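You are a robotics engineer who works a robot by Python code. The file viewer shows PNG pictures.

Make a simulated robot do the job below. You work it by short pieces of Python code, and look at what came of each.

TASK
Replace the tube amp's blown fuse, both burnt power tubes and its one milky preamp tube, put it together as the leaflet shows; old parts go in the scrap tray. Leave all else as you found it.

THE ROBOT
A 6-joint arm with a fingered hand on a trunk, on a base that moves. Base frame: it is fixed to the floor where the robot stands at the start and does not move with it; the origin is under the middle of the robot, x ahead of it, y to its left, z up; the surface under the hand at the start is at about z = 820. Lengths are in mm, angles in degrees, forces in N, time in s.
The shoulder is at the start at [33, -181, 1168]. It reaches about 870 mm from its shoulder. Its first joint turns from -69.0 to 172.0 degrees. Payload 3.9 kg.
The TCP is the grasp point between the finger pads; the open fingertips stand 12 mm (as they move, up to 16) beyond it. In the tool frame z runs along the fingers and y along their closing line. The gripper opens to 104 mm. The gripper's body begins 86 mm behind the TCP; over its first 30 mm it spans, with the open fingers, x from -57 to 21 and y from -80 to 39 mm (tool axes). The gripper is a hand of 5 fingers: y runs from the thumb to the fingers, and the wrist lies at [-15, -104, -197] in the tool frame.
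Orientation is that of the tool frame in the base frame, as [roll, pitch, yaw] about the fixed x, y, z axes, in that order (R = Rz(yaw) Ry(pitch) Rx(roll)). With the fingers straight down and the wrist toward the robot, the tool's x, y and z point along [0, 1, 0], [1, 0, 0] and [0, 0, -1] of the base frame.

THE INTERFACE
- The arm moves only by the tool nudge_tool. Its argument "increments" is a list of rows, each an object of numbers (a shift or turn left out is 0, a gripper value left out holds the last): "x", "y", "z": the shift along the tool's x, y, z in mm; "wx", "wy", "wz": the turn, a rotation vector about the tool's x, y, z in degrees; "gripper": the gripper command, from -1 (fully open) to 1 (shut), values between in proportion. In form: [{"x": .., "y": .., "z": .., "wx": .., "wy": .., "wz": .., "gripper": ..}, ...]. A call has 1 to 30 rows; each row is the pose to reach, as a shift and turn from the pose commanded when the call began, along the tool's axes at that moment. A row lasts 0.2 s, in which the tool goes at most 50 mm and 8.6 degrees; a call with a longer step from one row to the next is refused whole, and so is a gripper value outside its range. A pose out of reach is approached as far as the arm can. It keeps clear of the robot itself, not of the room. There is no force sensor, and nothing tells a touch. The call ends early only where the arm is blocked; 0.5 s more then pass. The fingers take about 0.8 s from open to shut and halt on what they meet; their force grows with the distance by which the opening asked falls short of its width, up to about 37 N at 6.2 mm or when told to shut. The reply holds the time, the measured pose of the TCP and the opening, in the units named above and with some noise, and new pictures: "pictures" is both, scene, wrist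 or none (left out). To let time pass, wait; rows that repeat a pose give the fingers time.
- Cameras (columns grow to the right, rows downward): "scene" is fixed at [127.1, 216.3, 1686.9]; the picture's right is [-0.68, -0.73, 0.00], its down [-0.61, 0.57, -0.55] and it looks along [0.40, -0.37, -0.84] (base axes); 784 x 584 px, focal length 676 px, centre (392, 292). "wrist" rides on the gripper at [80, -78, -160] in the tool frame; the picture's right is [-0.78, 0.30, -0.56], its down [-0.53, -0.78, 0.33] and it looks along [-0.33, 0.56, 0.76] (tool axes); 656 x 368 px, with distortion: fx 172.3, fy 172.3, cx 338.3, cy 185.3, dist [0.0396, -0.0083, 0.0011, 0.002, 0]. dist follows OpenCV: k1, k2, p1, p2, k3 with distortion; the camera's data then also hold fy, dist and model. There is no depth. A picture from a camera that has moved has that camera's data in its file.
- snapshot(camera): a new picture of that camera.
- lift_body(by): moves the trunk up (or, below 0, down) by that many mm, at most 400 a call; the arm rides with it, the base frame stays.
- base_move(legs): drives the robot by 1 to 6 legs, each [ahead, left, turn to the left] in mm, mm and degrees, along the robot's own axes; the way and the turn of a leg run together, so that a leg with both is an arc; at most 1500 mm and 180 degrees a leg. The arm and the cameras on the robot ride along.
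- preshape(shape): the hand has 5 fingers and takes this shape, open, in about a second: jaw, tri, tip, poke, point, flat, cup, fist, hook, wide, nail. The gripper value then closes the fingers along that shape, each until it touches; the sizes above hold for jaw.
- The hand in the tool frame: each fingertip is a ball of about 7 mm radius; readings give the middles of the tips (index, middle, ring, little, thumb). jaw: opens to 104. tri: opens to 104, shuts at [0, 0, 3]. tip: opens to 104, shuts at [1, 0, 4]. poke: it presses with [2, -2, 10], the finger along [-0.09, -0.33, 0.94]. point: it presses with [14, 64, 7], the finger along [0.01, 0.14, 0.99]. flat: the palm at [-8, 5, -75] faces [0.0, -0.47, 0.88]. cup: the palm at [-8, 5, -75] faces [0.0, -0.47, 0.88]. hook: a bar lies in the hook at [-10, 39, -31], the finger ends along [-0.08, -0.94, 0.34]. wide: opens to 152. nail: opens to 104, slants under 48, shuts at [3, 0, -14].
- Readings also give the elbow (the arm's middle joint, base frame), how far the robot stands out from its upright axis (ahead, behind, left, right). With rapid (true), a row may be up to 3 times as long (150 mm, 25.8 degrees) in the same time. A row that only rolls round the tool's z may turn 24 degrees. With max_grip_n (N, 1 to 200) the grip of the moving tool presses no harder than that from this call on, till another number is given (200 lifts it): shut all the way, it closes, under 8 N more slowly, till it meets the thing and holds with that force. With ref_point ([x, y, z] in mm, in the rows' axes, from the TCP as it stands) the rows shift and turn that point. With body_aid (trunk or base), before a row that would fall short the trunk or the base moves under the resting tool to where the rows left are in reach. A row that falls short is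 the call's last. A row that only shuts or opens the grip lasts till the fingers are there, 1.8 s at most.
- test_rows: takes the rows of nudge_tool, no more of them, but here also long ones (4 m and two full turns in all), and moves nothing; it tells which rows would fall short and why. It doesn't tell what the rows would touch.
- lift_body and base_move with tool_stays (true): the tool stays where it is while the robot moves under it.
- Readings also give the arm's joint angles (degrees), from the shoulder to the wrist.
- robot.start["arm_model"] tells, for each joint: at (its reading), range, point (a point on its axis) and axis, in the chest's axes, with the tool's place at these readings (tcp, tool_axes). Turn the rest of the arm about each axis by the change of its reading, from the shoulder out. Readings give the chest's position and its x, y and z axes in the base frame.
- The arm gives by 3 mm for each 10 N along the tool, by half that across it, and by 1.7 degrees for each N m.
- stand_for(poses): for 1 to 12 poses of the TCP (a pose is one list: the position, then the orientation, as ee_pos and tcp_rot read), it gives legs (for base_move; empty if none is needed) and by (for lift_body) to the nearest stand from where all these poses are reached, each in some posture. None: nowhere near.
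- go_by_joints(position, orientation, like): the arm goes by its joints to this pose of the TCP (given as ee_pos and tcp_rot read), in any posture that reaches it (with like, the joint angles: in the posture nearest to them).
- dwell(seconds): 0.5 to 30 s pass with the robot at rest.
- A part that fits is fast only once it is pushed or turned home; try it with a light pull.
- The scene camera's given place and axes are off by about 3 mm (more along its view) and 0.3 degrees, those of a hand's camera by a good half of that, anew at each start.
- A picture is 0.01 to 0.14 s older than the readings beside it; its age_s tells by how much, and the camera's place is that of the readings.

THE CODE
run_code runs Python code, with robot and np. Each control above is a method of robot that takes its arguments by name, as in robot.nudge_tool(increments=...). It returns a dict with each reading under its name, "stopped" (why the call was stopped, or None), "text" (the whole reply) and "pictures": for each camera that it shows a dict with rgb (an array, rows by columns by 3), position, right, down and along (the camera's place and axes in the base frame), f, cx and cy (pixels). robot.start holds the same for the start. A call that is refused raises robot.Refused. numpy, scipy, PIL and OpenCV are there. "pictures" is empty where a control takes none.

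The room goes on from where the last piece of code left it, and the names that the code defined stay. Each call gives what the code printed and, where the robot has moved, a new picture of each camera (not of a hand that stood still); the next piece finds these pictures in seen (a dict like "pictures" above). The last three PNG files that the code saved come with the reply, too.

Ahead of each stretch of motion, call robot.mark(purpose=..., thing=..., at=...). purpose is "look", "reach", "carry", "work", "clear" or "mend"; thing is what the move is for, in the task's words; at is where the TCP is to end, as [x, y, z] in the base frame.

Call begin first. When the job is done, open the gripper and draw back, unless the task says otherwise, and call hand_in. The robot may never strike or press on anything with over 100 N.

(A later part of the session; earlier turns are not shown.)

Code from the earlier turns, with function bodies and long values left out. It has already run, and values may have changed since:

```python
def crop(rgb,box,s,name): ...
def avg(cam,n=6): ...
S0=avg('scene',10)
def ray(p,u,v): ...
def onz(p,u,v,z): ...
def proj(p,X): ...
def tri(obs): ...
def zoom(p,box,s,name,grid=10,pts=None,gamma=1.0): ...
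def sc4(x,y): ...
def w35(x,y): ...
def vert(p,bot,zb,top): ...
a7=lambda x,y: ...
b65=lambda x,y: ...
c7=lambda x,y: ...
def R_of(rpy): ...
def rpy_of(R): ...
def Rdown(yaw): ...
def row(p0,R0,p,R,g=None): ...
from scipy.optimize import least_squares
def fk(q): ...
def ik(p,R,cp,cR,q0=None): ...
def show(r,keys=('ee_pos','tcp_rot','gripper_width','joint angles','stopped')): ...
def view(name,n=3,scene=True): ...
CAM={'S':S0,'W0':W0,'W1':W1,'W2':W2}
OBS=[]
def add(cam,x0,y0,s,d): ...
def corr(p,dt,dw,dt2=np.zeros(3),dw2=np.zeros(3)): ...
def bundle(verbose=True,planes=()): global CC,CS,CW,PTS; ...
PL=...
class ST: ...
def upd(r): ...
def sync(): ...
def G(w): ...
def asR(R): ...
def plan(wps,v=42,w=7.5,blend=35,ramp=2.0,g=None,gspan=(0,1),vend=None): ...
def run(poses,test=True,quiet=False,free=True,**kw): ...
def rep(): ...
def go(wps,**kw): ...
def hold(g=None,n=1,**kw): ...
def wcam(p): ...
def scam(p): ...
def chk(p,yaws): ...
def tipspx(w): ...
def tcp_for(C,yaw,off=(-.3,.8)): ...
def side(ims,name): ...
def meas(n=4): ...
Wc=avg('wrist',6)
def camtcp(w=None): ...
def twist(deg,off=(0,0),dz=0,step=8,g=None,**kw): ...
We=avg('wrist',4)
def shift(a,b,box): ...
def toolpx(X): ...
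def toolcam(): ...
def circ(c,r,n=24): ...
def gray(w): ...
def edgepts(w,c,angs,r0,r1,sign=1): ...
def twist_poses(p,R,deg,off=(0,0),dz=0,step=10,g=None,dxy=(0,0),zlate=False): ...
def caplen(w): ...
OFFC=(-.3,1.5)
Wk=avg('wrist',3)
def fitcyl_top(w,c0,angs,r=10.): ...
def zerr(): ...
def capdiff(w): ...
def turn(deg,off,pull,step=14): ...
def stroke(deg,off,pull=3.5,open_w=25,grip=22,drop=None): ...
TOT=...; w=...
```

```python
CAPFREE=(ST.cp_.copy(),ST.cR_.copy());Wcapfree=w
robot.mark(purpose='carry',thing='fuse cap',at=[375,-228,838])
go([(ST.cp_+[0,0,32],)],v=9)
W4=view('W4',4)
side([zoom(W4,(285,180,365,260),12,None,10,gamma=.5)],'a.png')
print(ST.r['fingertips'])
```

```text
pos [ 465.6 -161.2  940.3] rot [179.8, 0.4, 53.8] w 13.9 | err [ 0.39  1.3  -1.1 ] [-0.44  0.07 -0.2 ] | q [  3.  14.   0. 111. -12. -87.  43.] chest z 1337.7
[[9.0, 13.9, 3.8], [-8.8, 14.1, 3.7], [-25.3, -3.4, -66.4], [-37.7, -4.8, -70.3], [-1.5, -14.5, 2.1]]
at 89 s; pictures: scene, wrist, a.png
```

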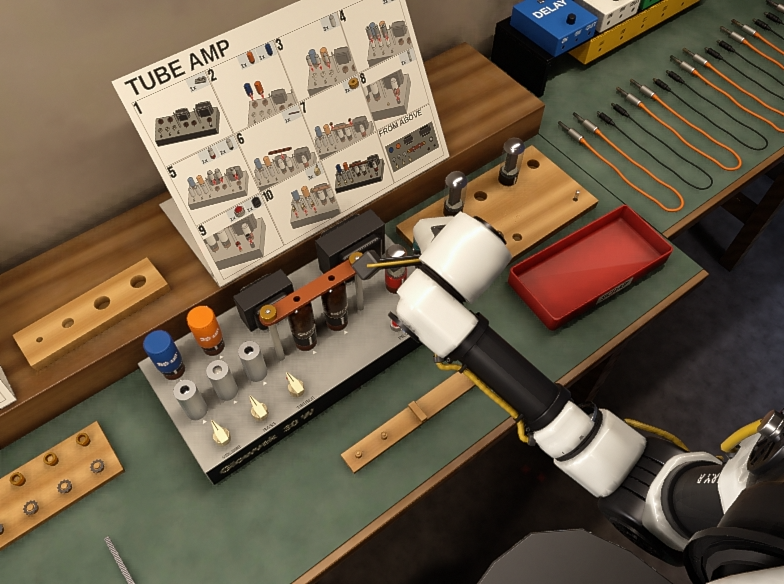

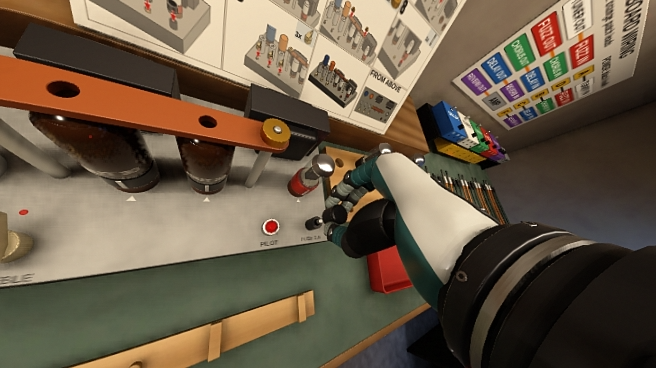

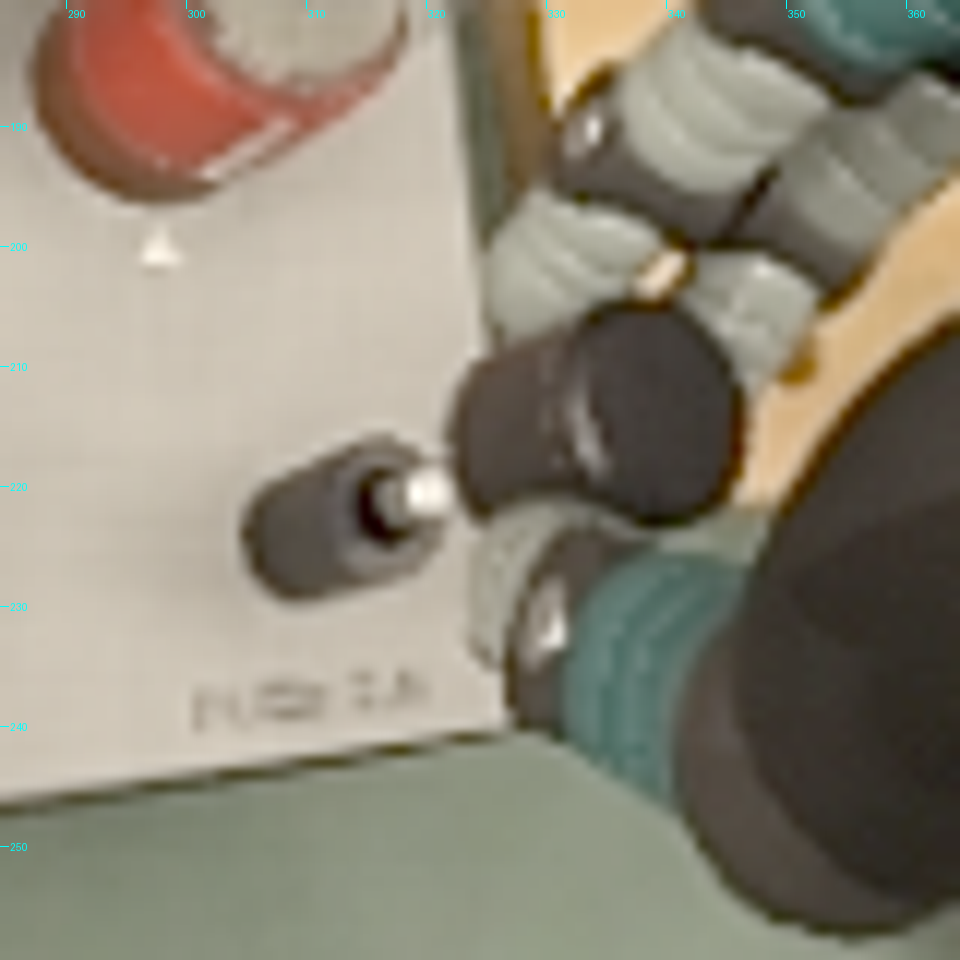

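```python
cam=toolcam()
z_top=-5.
X=np.array([onz(cam,u,v,z_top) for u,v in np.r_[edgepts(W4,(338,213.5),range(-100,-79,10),6,11),edgepts(W4,(338,213.5),range(0,71,10),6,11)]])
ct=least_squares(lambda c:np.linalg.norm(X[:,:2]-c,axis=1)-10,[0,1.]).x;print('top centre',ct)
E=edgepts(W4,(329,216),range(140,231,10),4,10)
s=least_squares(lambda z:np.array([np.linalg.norm(onz(cam,u,v,z[0])[:2]-ct)-10 for u,v in E]),[15.]);print('bottom z',s.x,s.fun)
PARKCAP=np.array([375,-228.])
go([([378,-226,915],54),([375,-228,842],54)])
go([([375,-228,836.5],54)],v=4,ramp=1)
print('zerr',zerr())
w=avg('wrist',3)
zoom(w,(285,180,365,260),12,'a.png',10,gamma=.5)
```

```text
top centre [-1.9  3.5]
bottom z [18.7] [-0.1 -0.2  0.2 -0.7  0.1  0.1 -0.1  0.4  0.6  1. ]
pos [ 377.6 -226.4  841.2] rot [179.8, 0.4, 53.8] w 13.9 | err [ 2.6  1.6 -0.8] [-0.44  0.07 -0.2 ] | q [-20.  26.   0. 109.  -7. -66.  60.] chest z 1337.5
pos [ 377.9 -227.   835.6] rot [179.8, 0.4, 53.8] w 14.0 | err [ 2.9  1.  -0.9] [-0.44  0.07 -0.2 ] | q [-20.  26.   0. 108.  -7. -65.  60.] chest z 1337.5
zerr -0.8073726766472191
at 92 s; pictures: scene, wrist, a.png
```

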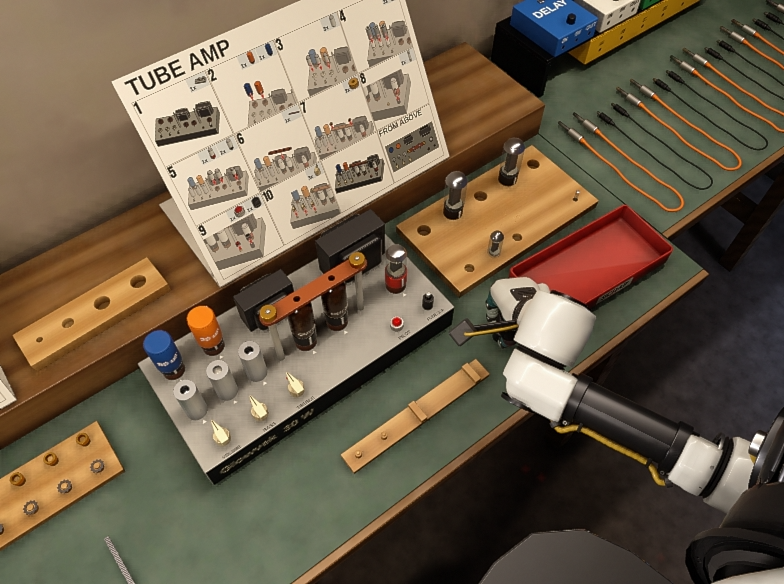

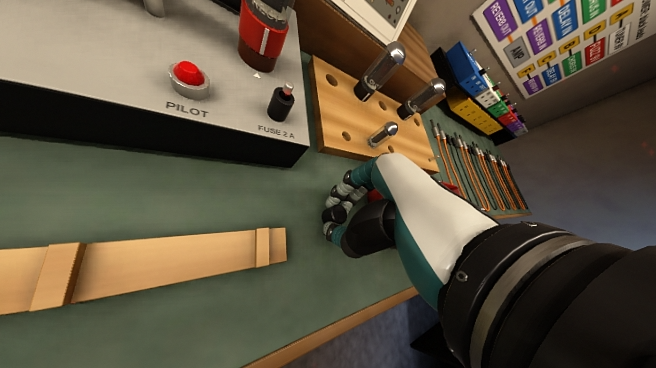

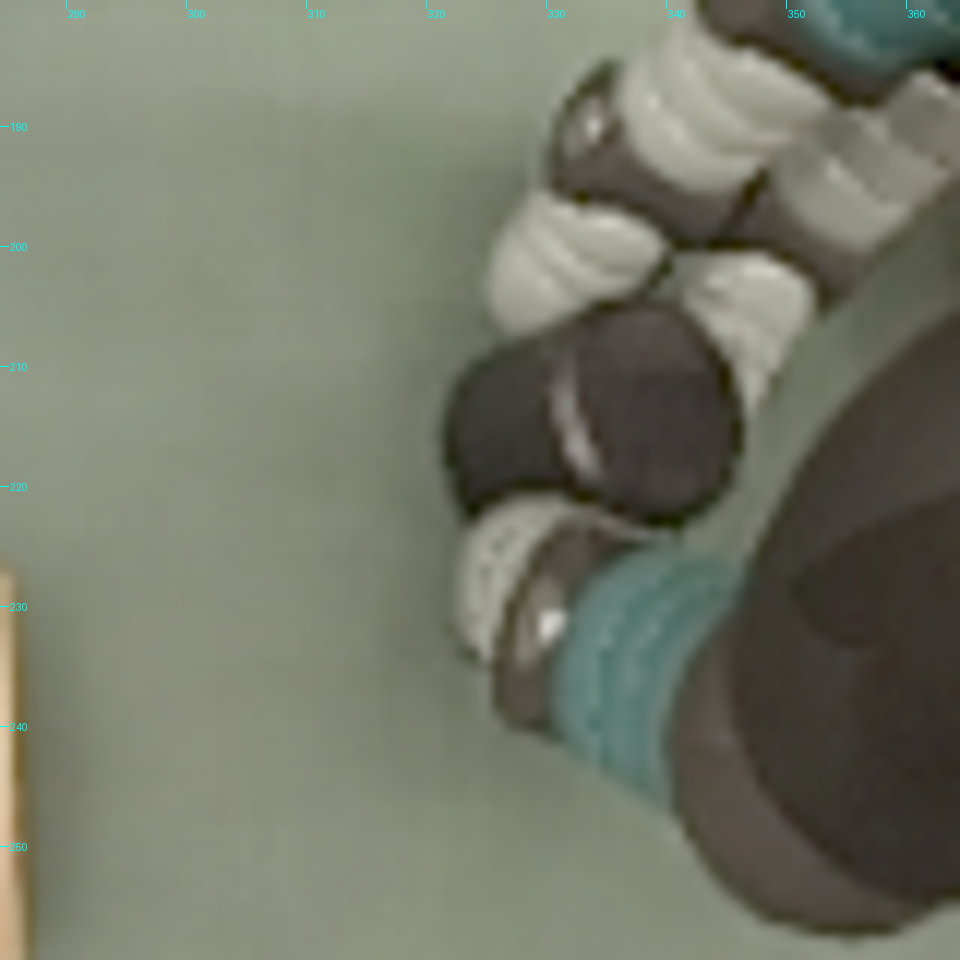

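```python
W5=w;CAM['W5']=W5
go([(ST.cp_+[0,0,-2.5],)],v=3,ramp=1)
print('zerr',zerr(),ST.r['fingertips'])
S5=avg('scene',8)
zoom(W5,(150,0,470,200),4.6,'a.png',10,gamma=.7,pts=proj(wcam(W5),list(PTS.values())))
zoom(W5,(255,65,320,140),14,'b.png',5,gamma=.5)
side([zoom(S5,(412,280,444,316),20,None,5,gamma=.5),zoom(S0,(560,178,592,214),20,None,5,gamma=.8)],'c.png')
```

```text
pos [ 375.4 -226.8  832.7] rot [179.8, 0.4, 53.8] w 14.0 | err [ 0.4  1.2 -1.3] [-0.44  0.07 -0.2 ] | q [-20.  26.   0. 108.  -8. -64.  60.] chest z 1337.5
zerr -1.0477773500197145 [[9.0, 13.9, 3.8], [-9.4, 13.7, 3.9], [-25.3, -3.4, -66.4], [-37.7, -4.8, -70.3], [0.7, -13.9, 2.4]]
at 93 s; pictures: scene, wrist, a.png, b.png, c.png
```

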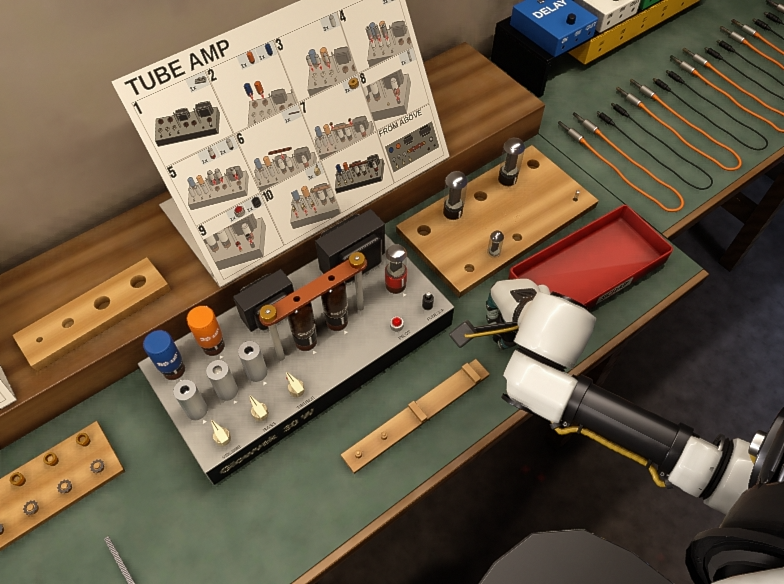

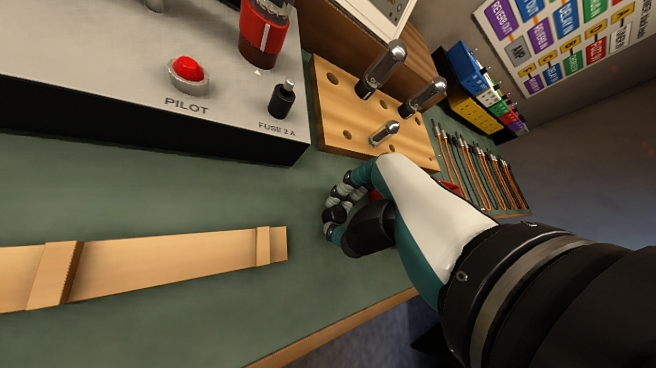

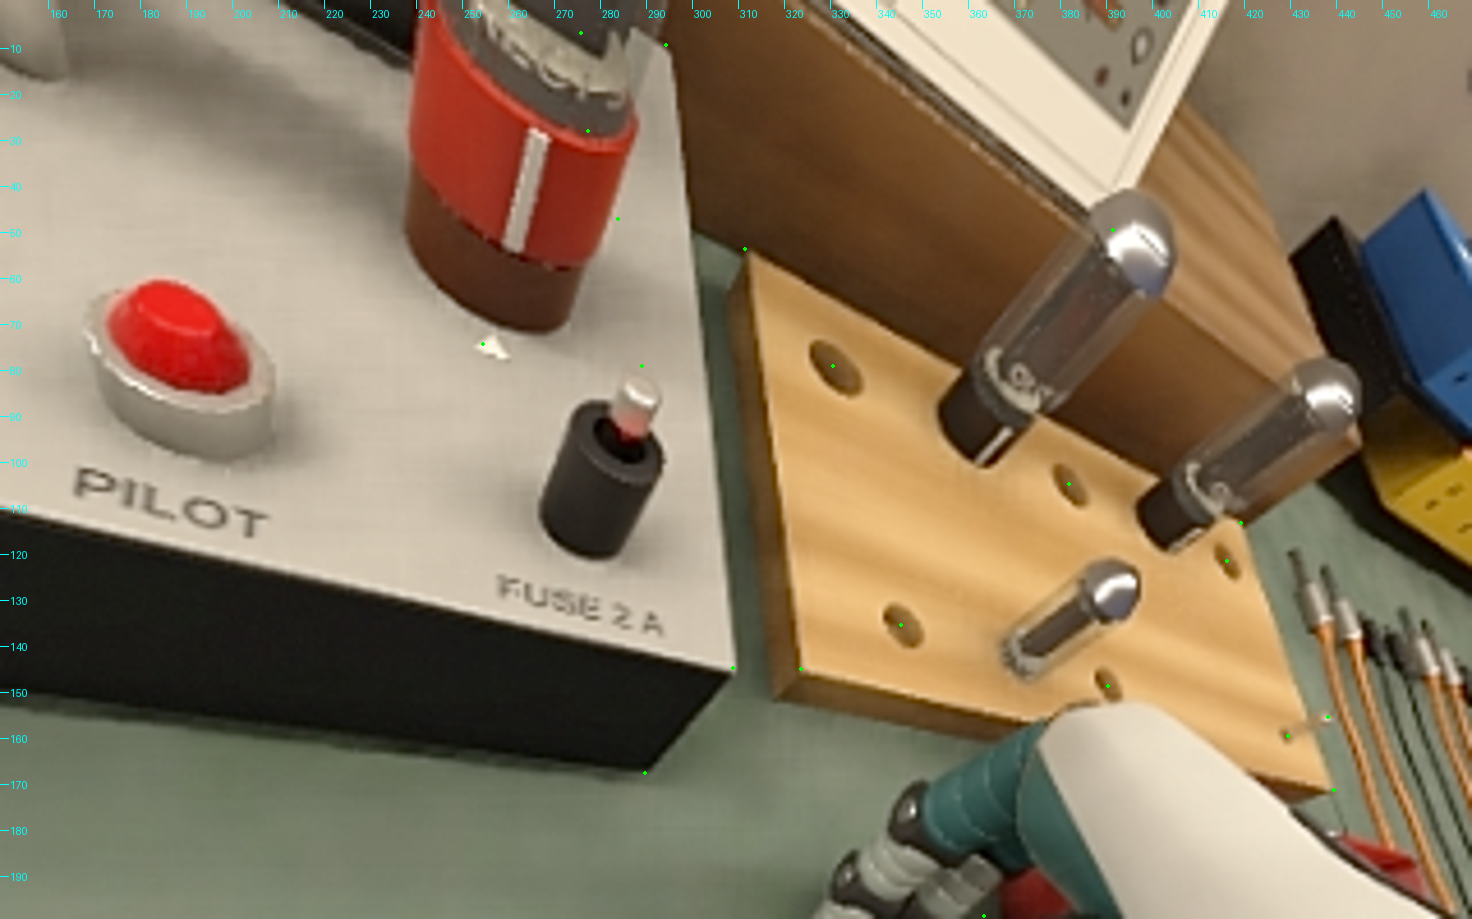

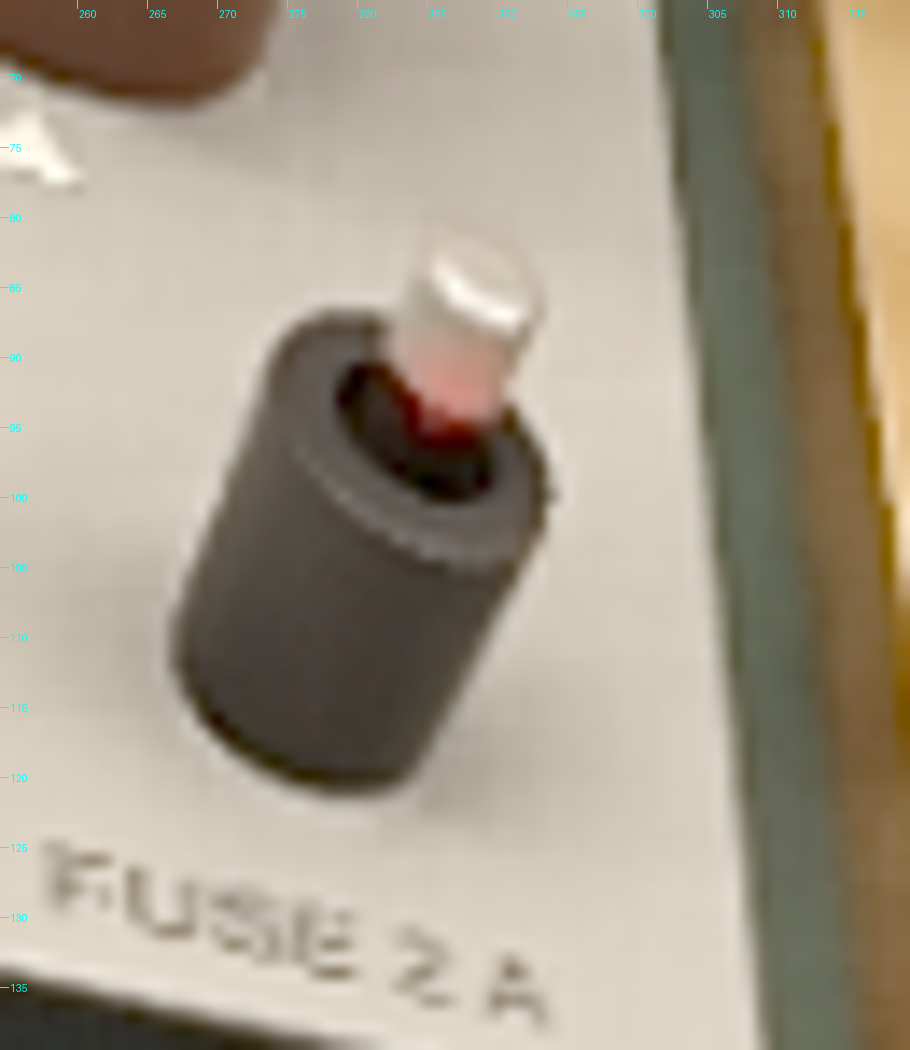

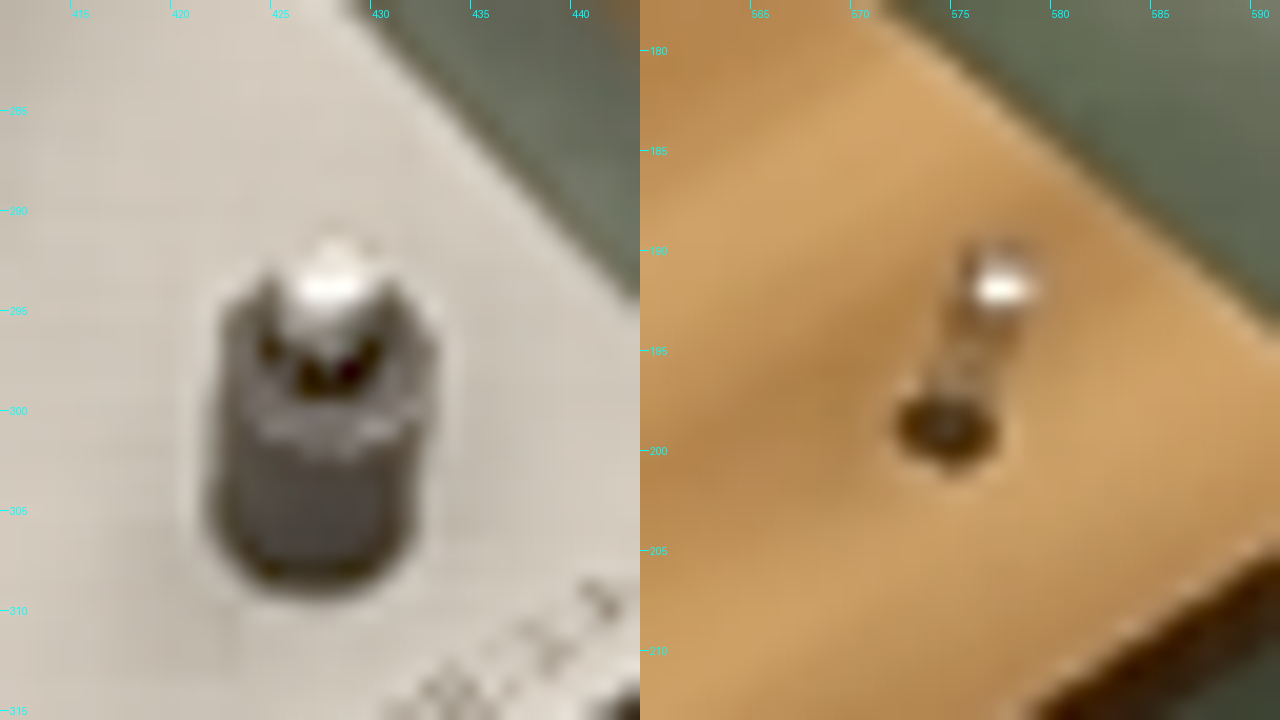

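```python
w=avg('wrist',3)
side([zoom(x,(305,190,360,245),12,None,10,gamma=.5) for x in (W5,w)],'a.png')
add('W5',150,0,4.6,{'mR':(492,348),'cFR':(736,671),'cFRb':(648,777),'bBL':(750,252),'bFL':(804,671),'bFR':(1335,793),'h1':(837,368),'h3':(1071,485),'h5':(1228,562),'s1':(903,626),'s3':(1109,686),'cBR':(669,47),'fusehole':(1288,736),'fusetop':(1330,718)})
add('W5',255,65,14,{'fhTop':(415,435),'oldfuse':(484,278)})
add('S',412,280,20,{'fhTop':(327,352),'oldfuse':(330,272)})
CAM['W4']=W4
add('W4',285,180,12,{'fhTop':(386,507),'oldfuse':(432,492),'mR':(158,252)})
CAM['We']=We;CAM['Wc']=Wc
add('We',0,0,3.7,{'mT1':(444,706),'mT2':(772,712),'mR':(1146,720),'hole2':(772,312),'hole1':(52,96),'nutR':(1095,365),'tr2tf':(1279,430),'tr2tl':(959,315),'stBR':(1209,1080),'stFR':(1221,1179),'s1':(1341,751)})
add('Wc',0,0,3.7,{'mT1':(342,1194),'mT2':(726,970),'mR':(1107,750),'hole2':(540,774),'nutR':(993,591),'tr2tf':(1125,400),'tr2tl':(687,451),'tr1tf':(77,576),'h1':(1163,490),'h3':(1311,451),'leafBR':(1297,289),'stBR':(1281,1001),'stFR':(1319,1067)})
import inspect
def bundle(verbose=True,planes=(),sp=.7,sr=.06):
    global CS,CW,PTS,CC
    cnt={}
    for o in OBS: cnt[o[1]]=cnt.get(o[1],0)+1
    names=sorted(k for k in cnt if cnt[k]>1)
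    ws=[c for c in CAM if c!='S']
    X0=np.array([tri([(CAM[c],u,v) for c,k,u,v in OBS if k==n])[0] for n in names])
    by={c:np.array([(names.index(k),u,v) for cc,k,u,v in OBS if cc==c and k in names]) for c in CAM}
    def cams(x):
        C={'S':corr(CAM['S'],x[0:3],x[3:6])}
        for i,c in enumerate(ws): C[c]=corr(CAM[c],x[6:9],x[9:12],x[12+6*i:15+6*i],x[15+6*i:18+6*i])
        return C
    n0=12+6*len(ws)
    sig=np.r_[3,3,5,.3,.3,.3,1.7,1.7,2.5,.25,.25,.25,np.tile([sp,sp,sp,sr,sr,sr],len(ws))]
    def f(x):
        C=cams(x);X=x[n0:].reshape(-1,3);res=[x[:n0]/sig]
        for c in CAM:
            a=by[c]
            if len(a): res.append(((np.atleast_2d(proj(C[c],X[a[:,0].astype(int)]))-a[:,1:])/.3).ravel())
        for pl in planes:
            z=X[[names.index(k) for k in pl if k in names],2];res.append((z-z.mean())/.2)
        return np.concatenate(res)
    s=least_squares(f,np.r_[np.zeros(n0),X0.ravel()],loss='soft_l1',f_scale=2,max_nfev=15)
    x=s.x;CS=x[:6];CW=x[6:12];CC=cams(x);PTS=dict(zip(names,x[n0:].reshape(-1,3)))
    cov=np.linalg.inv(s.jac.T@s.jac);sd=np.sqrt(np.diag(cov))
    with np.printoptions(precision=2):
        print('scene',CS,'wrist',CW,'+-',sd[6:12],'rms',np.sqrt(np.mean(s.fun**2)))
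        print({c:x[12+6*i:15+6*i].round(1).tolist() for i,c in enumerate(ws)})
        for c,k,u,v in OBS:
            if k in PTS:
                e=proj(CC[c],PTS[k])-[u,v]
                if np.linalg.norm(e)>.9: print('  big',c,k,e)
    if verbose: print({k:np.round(v,1).tolist() for k,v in PTS.items()})
bundle(planes=PL)
```

```text
scene [ 0.5  -0.49 -0.84 -0.05 -0.14 -0.1 ] wrist [ 0.94  0.49 -0.03  0.1  -0.07 -0.02] +- [1.19 0.95 1.6  0.09 0.07 0.1 ] rms 0.8180550030139733
{'W0': [-0.0, 0.7, 0.9], 'W1': [-1.2, -0.3, 0.6], 'W2': [-0.2, -0.2, -1.0], 'W3': [0.1, -0.3, -0.7], 'W5': [0.4, 0.5, 0.2], 'W4': [-0.0, -0.4, 0.1], 'We': [-0.3, -1.5, 0.1], 'Wc': [0.4, -0.1, -0.1]}
  big S tr2tf [-0.22  0.87]
  big W1 fusetop [1.3  0.21]
  big W2 tr1tb [-0.03  2.17]
{'bBL': [624.7, -250.2, 837.9], 'bBR': [595.8, -546.8, 838.0], 'bFL': [467.4, -234.6, 837.8], 'bFR': [438.1, -530.8, 837.9], 'cBR': [627.8, -209.0, 873.7], 'cBRb': [629.9, -206.3, 821.3], 'cFR': [441.1, -191.5, 873.6], 'cFRb': [440.8, -191.6, 823.1], 'captop': [467.4, -164.5, 910.2], 'fhTop': [467.5, -164.7, 895.2], 'fusehole': [465.4, -504.2, 838.3], 'fusetop': [465.0, -502.7, 858.1], 'h1': [588.0, -275.6, 838.0], 'h3': [576.3, -394.7, 838.0], 'h5': [564.8, -513.5, 837.9], 'hole1': [538.4, -1.3, 983.2], 'hole2': [533.3, -52.7, 983.2], 'leafBR': [637.2, -378.6, 895.2], 'mO': [598.0, 97.7, 874.0], 'mP2': [531.1, 122.5, 873.7], 'mP3': [526.8, 78.0, 873.7], 'mR': [503.2, -152.8, 873.8], 'mT1': [517.9, 0.9, 873.9], 'mT2': [513.0, -50.7, 873.8], 'nutL': [542.4, 38.0, 993.1], 'nutR': [529.3, -92.6, 993.3], 'oldfuse': [467.3, -164.5, 906.2], 's1': [488.0, -275.7, 837.9], 's3': [478.1, -375.0, 837.9], 'stBR': [376.3, -174.5, 827.3], 'stFR': [346.7, -171.0, 828.7], 'tr1tb': [622.2, -32.8, 930.5], 'tr1tf': [595.0, -29.2, 928.4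], 'tr1tl': [601.3, 44.2, 929.1], 'tr2b': [611.5, -185.2, 873.4], 'tr2f': [577.7, -182.0, 873.7], 'tr2tf': [577.0, -182.6, 942.2], 'tr2tl': [585.9, -89.0, 942.4]}
at 93 s; pictures: a.png
```

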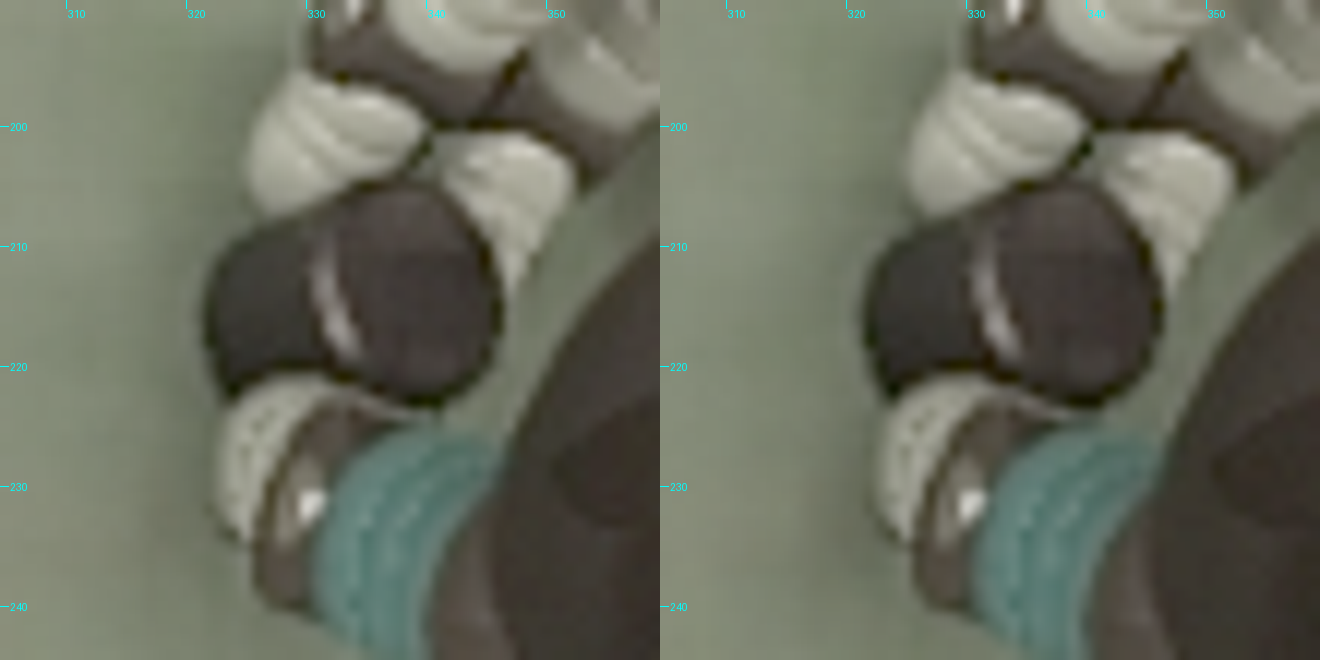

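```python
def zat(p,u,v,xy):
    o,d=ray(p,u,v);t=np.dot(np.array(xy[:2])-o[:2],d[:2])/np.dot(d[:2],d[:2]);return o+t*d
print(zat(CC['W5'],150+778/4.6-.5,700/4.6-.5,PTS['bFL']),zat(CC['W5'],150+726/4.6-.5,297/4.6-.5,PTS['bBL']),zat(CC['S'],*sc4(319,748),PTS['bFL']))
print(zat(CC['S'],*c7(170,936),onz(CC['S'],*c7(168,925),828)))
go([(ST.cp_+[0,0,-2.5],)],v=3,ramp=1)
w2=avg('wrist',3)
print('zerr',zerr(),shift(W5,w,(150,40,310,170)),shift(w,w2,(150,40,310,170)))
```

```text
[ 466.9 -235.   821.7] [ 624.8 -249.9  820.4] [ 466.8 -235.1  823.2]
[369.4  61.2 821.6]
pos [ 376.2 -226.5  831.9] rot [179.8, 0.4, 53.8] w 13.9 | err [1.2 1.5 0.4] [-0.44  0.07 -0.2 ] | q [-20.  26.   0. 108.  -8. -64.  60.] chest z 1337.5
zerr 1.0311002089138128 [0.5899999737739563, -3.0899999141693115] [0.019999999552965164, -0.4000000059604645]
at 93 s; pictures: scene, wrist
```

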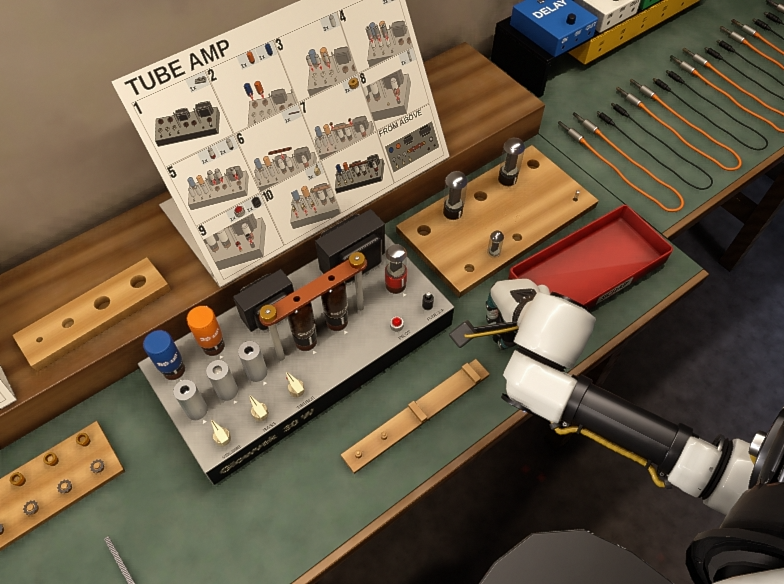

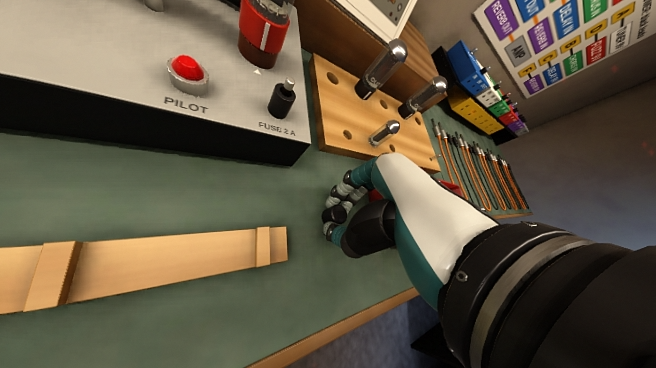

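```python
CAPPARK=(ST.cp_.copy(),ST.cR_.copy());print(CAPPARK[0])
robot.mark(purpose='clear',thing='fuse cap',at=[440,-185,960])
run([(ST.cp_+[0,0,1.5],ST.cR_,G(18)),(ST.cp_+[0,0,2],ST.cR_,G(30))],test=False,quiet=True)
robot.mark(purpose='reach',thing='blown fuse',at=[467,-164,905])
go([(ST.cp_+[0,0,70],54),([440,-185,985],45)],g=G(70),gspan=(.3,1))
r=robot.preshape(shape='tip');upd(r);ST.g=-1.;print(r['fingertips']);rep()
```

```text
[ 375.  -228.   831.5]
pos [ 440.5 -182.7  984.2] rot [-180.0, 0.0, 45.1] w 66.6 | err [ 0.5  2.3 -0.8] [0.  0.  0.1] | q [  3.  19.   0. 119. -11. -99.  51.] chest z 1338.0
[[0.8, 57.9, 1.9], [-8.9, -3.6, -41.6], [-24.9, -7.0, -55.0], [-36.2, -7.5, -61.7], [-0.1, -59.2, 2.3]]
pos [ 439.2 -182.5  985.6] rot [-180.0, 0.1, 45.3] w 98.3 | err [-0.8  2.5  0.6] [-0.07  0.07  0.3 ] | q [  3.  19.   0. 119. -11. -99.  51.] chest z 1338.1
at 98 s; pictures: scene, wrist
```

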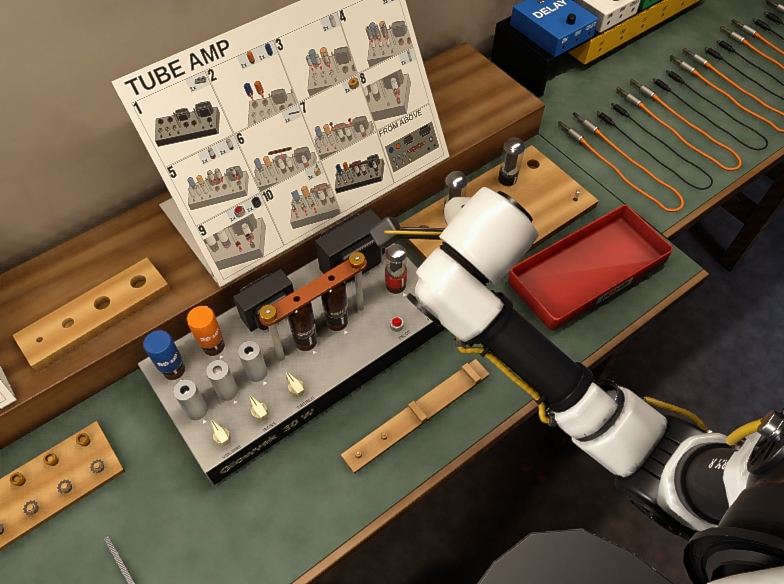

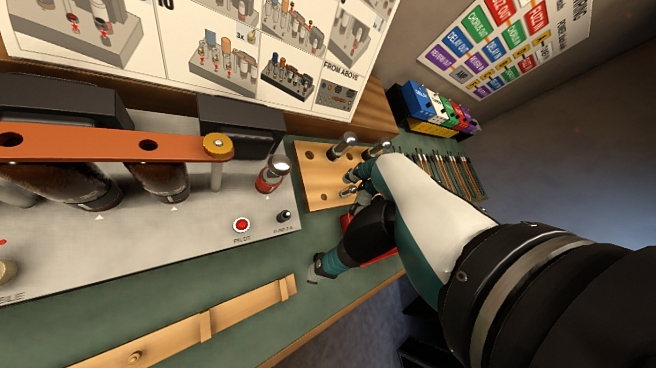

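```python
def fuse_est(k=.6):
    w=robot.snapshot(camera='wrist')['pictures']['wrist']
    m=(ST.p+camtcp(w)[0])/2
    ST.cp_=ST.cp_+k*(m-ST.cp_)
fuse_est(.8)
FH=np.array([467.4,-164.4])
go([([FH[0]-2,FH[1]-1,950],45),(tcp_for([FH[0],FH[1],921],45,(.5,0)),45)],g=G(20),gspan=(0,.7))
print(ST.r['fingertips'])
W6=view('W6',4)
zoom(W6,(295,185,365,255),14,'a.png',5,gamma=.6,pts=np.r_[tipspx(W6)[[0,4]],proj(wcam(W6),[PTS['oldfuse'],PTS['fhTop']])])
```

```text
pos [ 467.4 -165.   921.1] rot [-180.0, 0.1, 45.3] w 18.6 | err [ 0.35 -0.25  0.1 ] [-0.07  0.07  0.3 ] | q [  4.  11.   0. 106. -18. -87.  51.] chest z 1337.5
[[0.0, 15.7, 4.1], [-8.8, -3.7, -47.4], [-24.9, -7.0, -55.0], [-37.2, -7.9, -62.2], [0.2, -18.0, 2.7]]
at 100 s; pictures: scene, wrist, a.png
```

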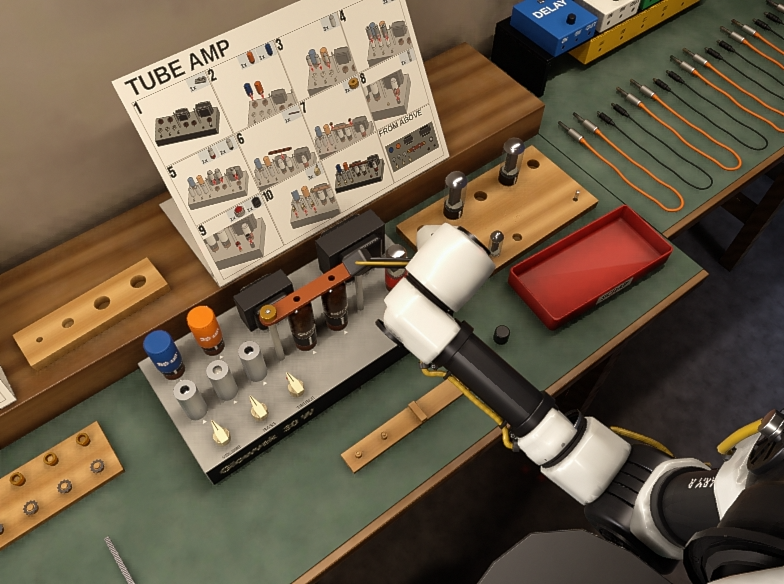

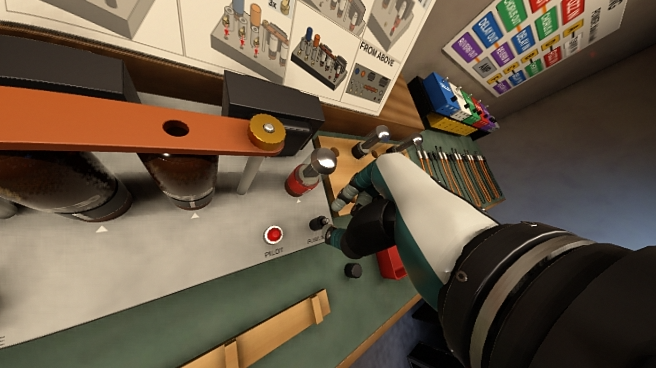

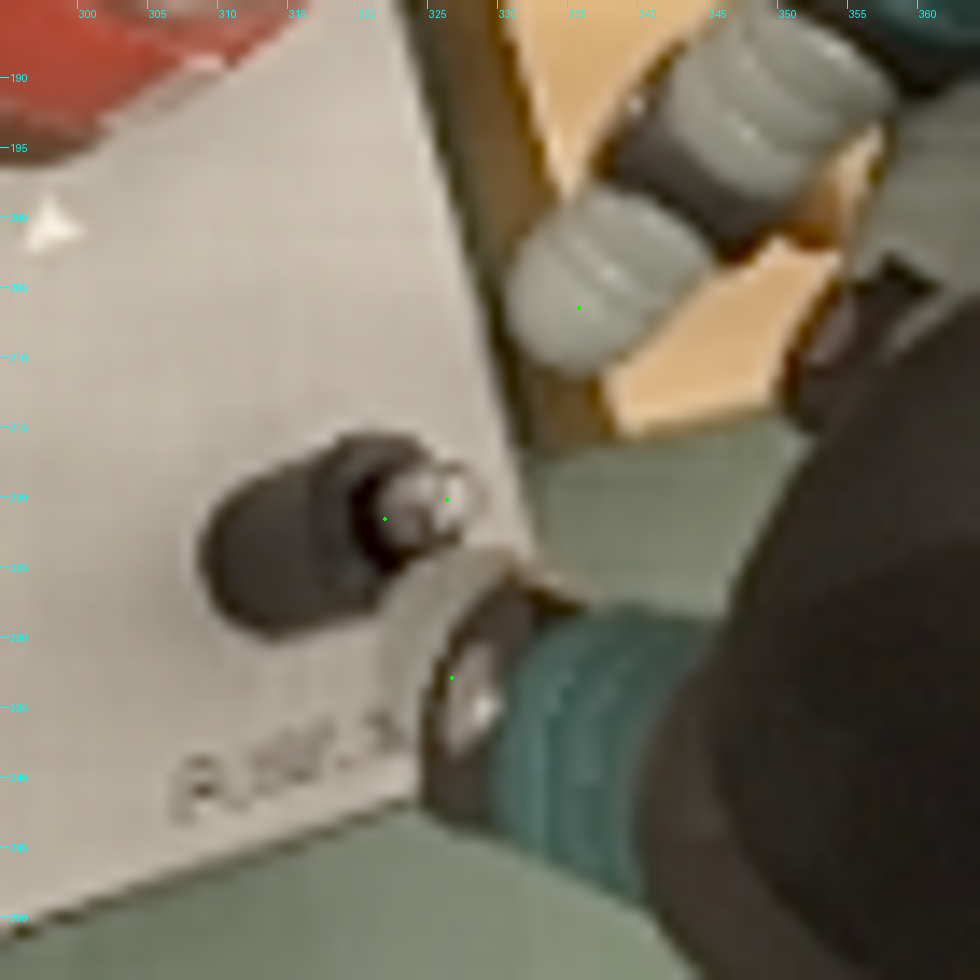

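```python
def intool(u,v,z): return onz(toolcam(),u,v,z)
px=lambda x0,y0,s,x,y:(x0+x/s-.5,y0+y/s-.5)
zt=(ST.p[2]+camtcp(W6)[0][2])/2
a=intool(*px(295,185,14,452,497),zt-905.4);b=intool(*px(295,185,14,385,510),zt-894.4);print(a,b,zt)
d=ST.cR_@np.r_[(a[:2]+b[:2])/2-[.5,-.3],0];print(d)
go([(np.r_[ST.cp_[:2]+d[:2],904.8+(ST.cp_[2]-zt)],)],v=8)
Wa=avg('wrist',3)
hold(g=1,max_grip_n=10);print(ST.r['fingertips'])
Wb=avg('wrist',3)
FUSEGRIP=(ST.cp_.copy(),ST.cR_.copy())
robot.mark(purpose='carry',thing='blown fuse',at=[385,-385,870])
go([(ST.cp_+[0,0,8],)],v=4,ramp=1);print(ST.r['fingertips'])
Wc2=avg('wrist',3)
side([zoom(x,(305,195,350,240),11,None,5,gamma=.6) for x in (Wa,Wb,Wc2)],'a.png')
```

```text
[-0.2 -0.7 15.8] [ 0.5 -0.1 26.8] 921.1677653112615
[-0.3 -0.2 -0. ]
pos [ 468.  -165.8  903.4] rot [-180.0, 0.1, 45.3] w 18.9 | err [ 1.25 -0.86 -1.23] [-0.07  0.07  0.3 ] | q [  3.  11.   0. 104. -18. -84.  52.] chest z 1337.5
pos [ 468.3 -166.   905.9] rot [179.9, 0.0, 45.3] w 7.9 | err [ 1.55 -1.06  1.27] [-0.07 -0.07  0.3 ] | q [  3.  11.   0. 104. -18. -84.  52.] chest z 1339.1
[[2.4, 7.0, 2.6], [-8.7, -3.1, -51.8], [-24.0, -6.8, -60.3], [-36.1, -7.6, -65.9], [0.1, -10.3, 1.6]]
pos [ 468.5 -164.9  910.4] rot [-180.0, 0.1, 45.3] w 6.4 | err [ 1.75  0.04 -2.23] [-0.07  0.07  0.3 ] | q [  4.  11.   0. 104. -18. -85.  51.] chest z 1337.8
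[[1.2, 6.5, 2.9], [-9.0, -1.4, -57.1], [-24.8, -4.6, -64.3], [-37.6, -5.8, -68.6], [0.1, -10.3, 1.6]]
at 104 s; pictures: scene, wrist, a.png
```

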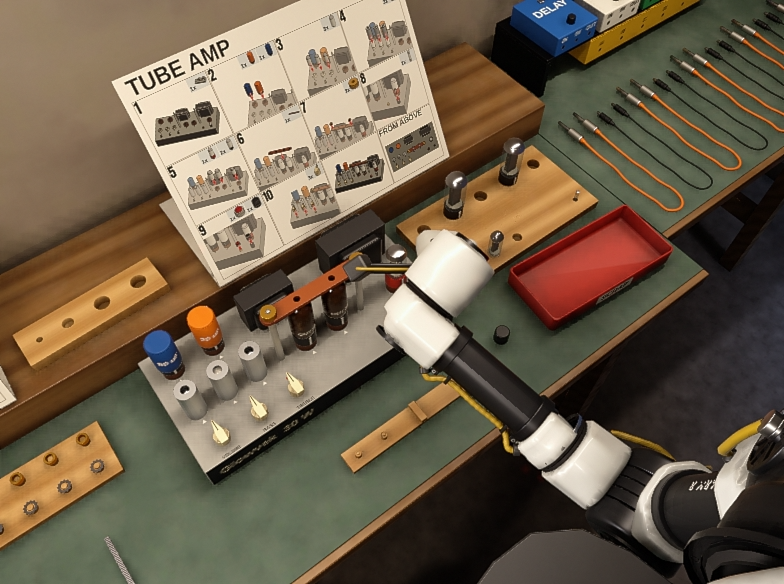

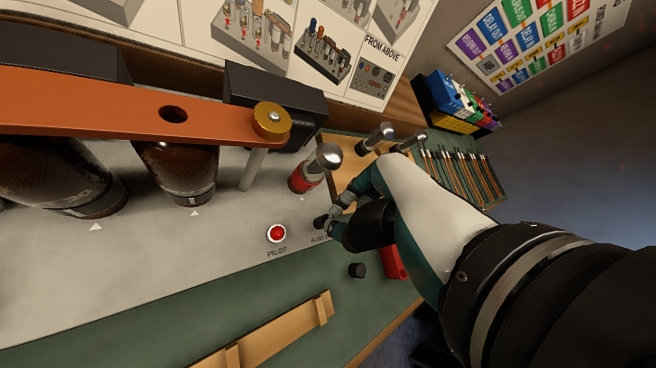

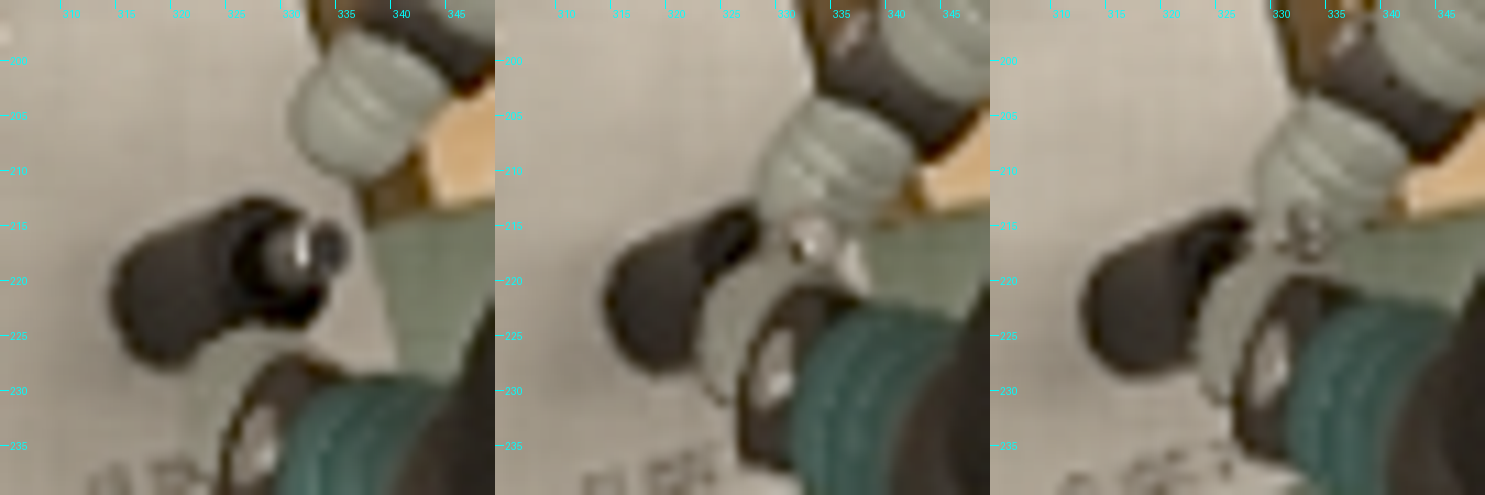

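```python
go([(ST.cp_+[0,0,32],)],v=10);print(ST.r['fingertips'])
W7=view('W7',4)
zoom(W7,(295,185,365,255),14,'a.png',5,gamma=.7)
```

```text
pos [ 467.1 -165.8  943.5] rot [-180.0, 0.1, 45.3] w 6.5 | err [ 0.35 -0.86 -1.13] [-0.07  0.07  0.3 ] | q [  5.  12.   0. 109. -17. -91.  49.] chest z 1337.8
[[1.2, 6.5, 2.9], [-9.0, -1.4, -57.1], [-24.8, -4.6, -64.3], [-37.6, -5.8, -68.6], [0.1, -10.3, 1.6]]
at 105 s; pictures: scene, wrist, a.png
```

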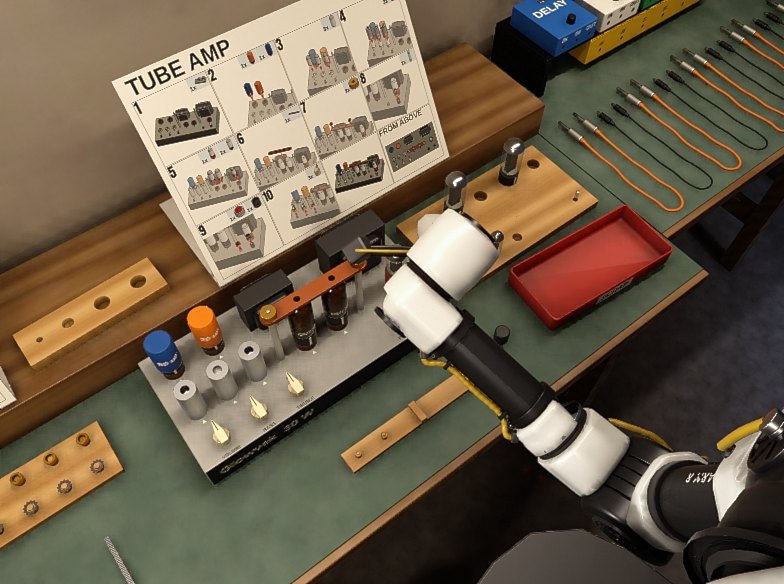

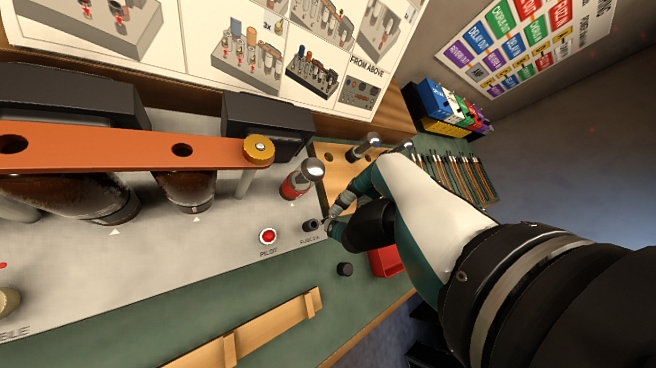

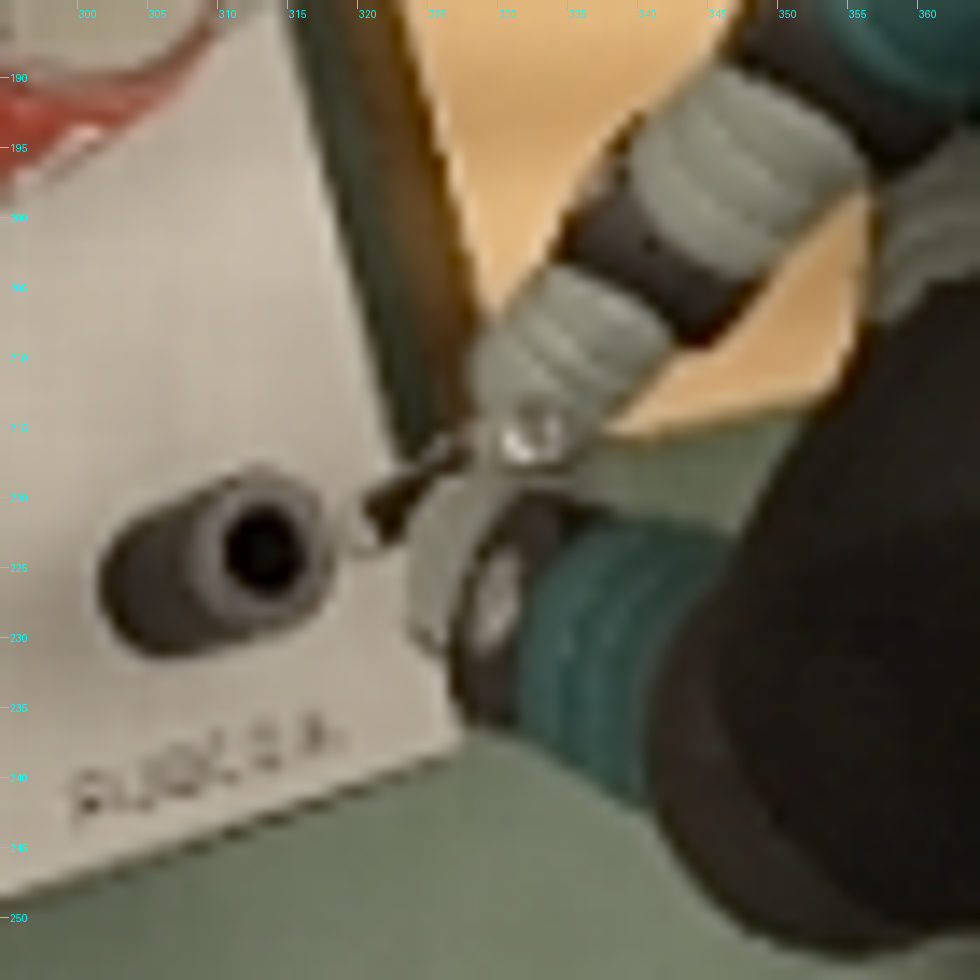

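```python
CAM['W7']=W7;CAM['W6']=W6
add('W7',295,185,14,{'fhTop':(263,549),'cFR':(475,756)})
add('W6',295,185,14,{'fhTop':(385,510),'oldfuse':(452,497),'mR':(50,226)})
fuse_est(.5)
go([([388,-335,935],58),([385,-345,857],60)])
W8=avg('wrist',3)
robot.mark(purpose='clear',thing='blown fuse',at=[430,-280,1000])
hold(g=G(24),n=1)
w=avg('wrist',2)
zoom(W8,(150,0,470,300),4,'a.png',10,gamma=.8)
zoom(w,(280,180,380,260),10,'b.png',10,gamma=.8)
```

```text
TEST: would fall short: row 6, 7 (row 6: the arm can't take that pose from this posture; short by 34.0 mm and 2.0 degrees; another posture of the arm reaches the last pose; with body_aid the robot looks for a place from which the rows are in reach)
fingertips at the last pose, as now bent (base frame): [[392.0, -348.0, 854.0], [379.0, -352.0, 914.0], [369.0, -364.0, 921.0], [362.0, -374.0, 927.0], [377.
Traceback (most recent call last):
  File "code43", line 6, in <module>
    go([([388,-335,935],58),([385,-345,857],60)])
    ~~^^^^^^^^^^^^^^^^^^^^^^^^^^^^^^^^^^^^^^^^^^^
  File "code14", line 56, in go
    return run(plan(wps,**pk),**kw)
  File "code14", line 41, in run
    if 'fall short' in t and 'no row' not in t and 'none' not in t[:40]: print('TEST:',t[:400]);raise RuntimeError('reach')
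                                                                                                ^^^^^^^^^^^^^^^^^^^^^^^^^^^
RuntimeError: reach
at 105 s; pictures: scene, wrist
```

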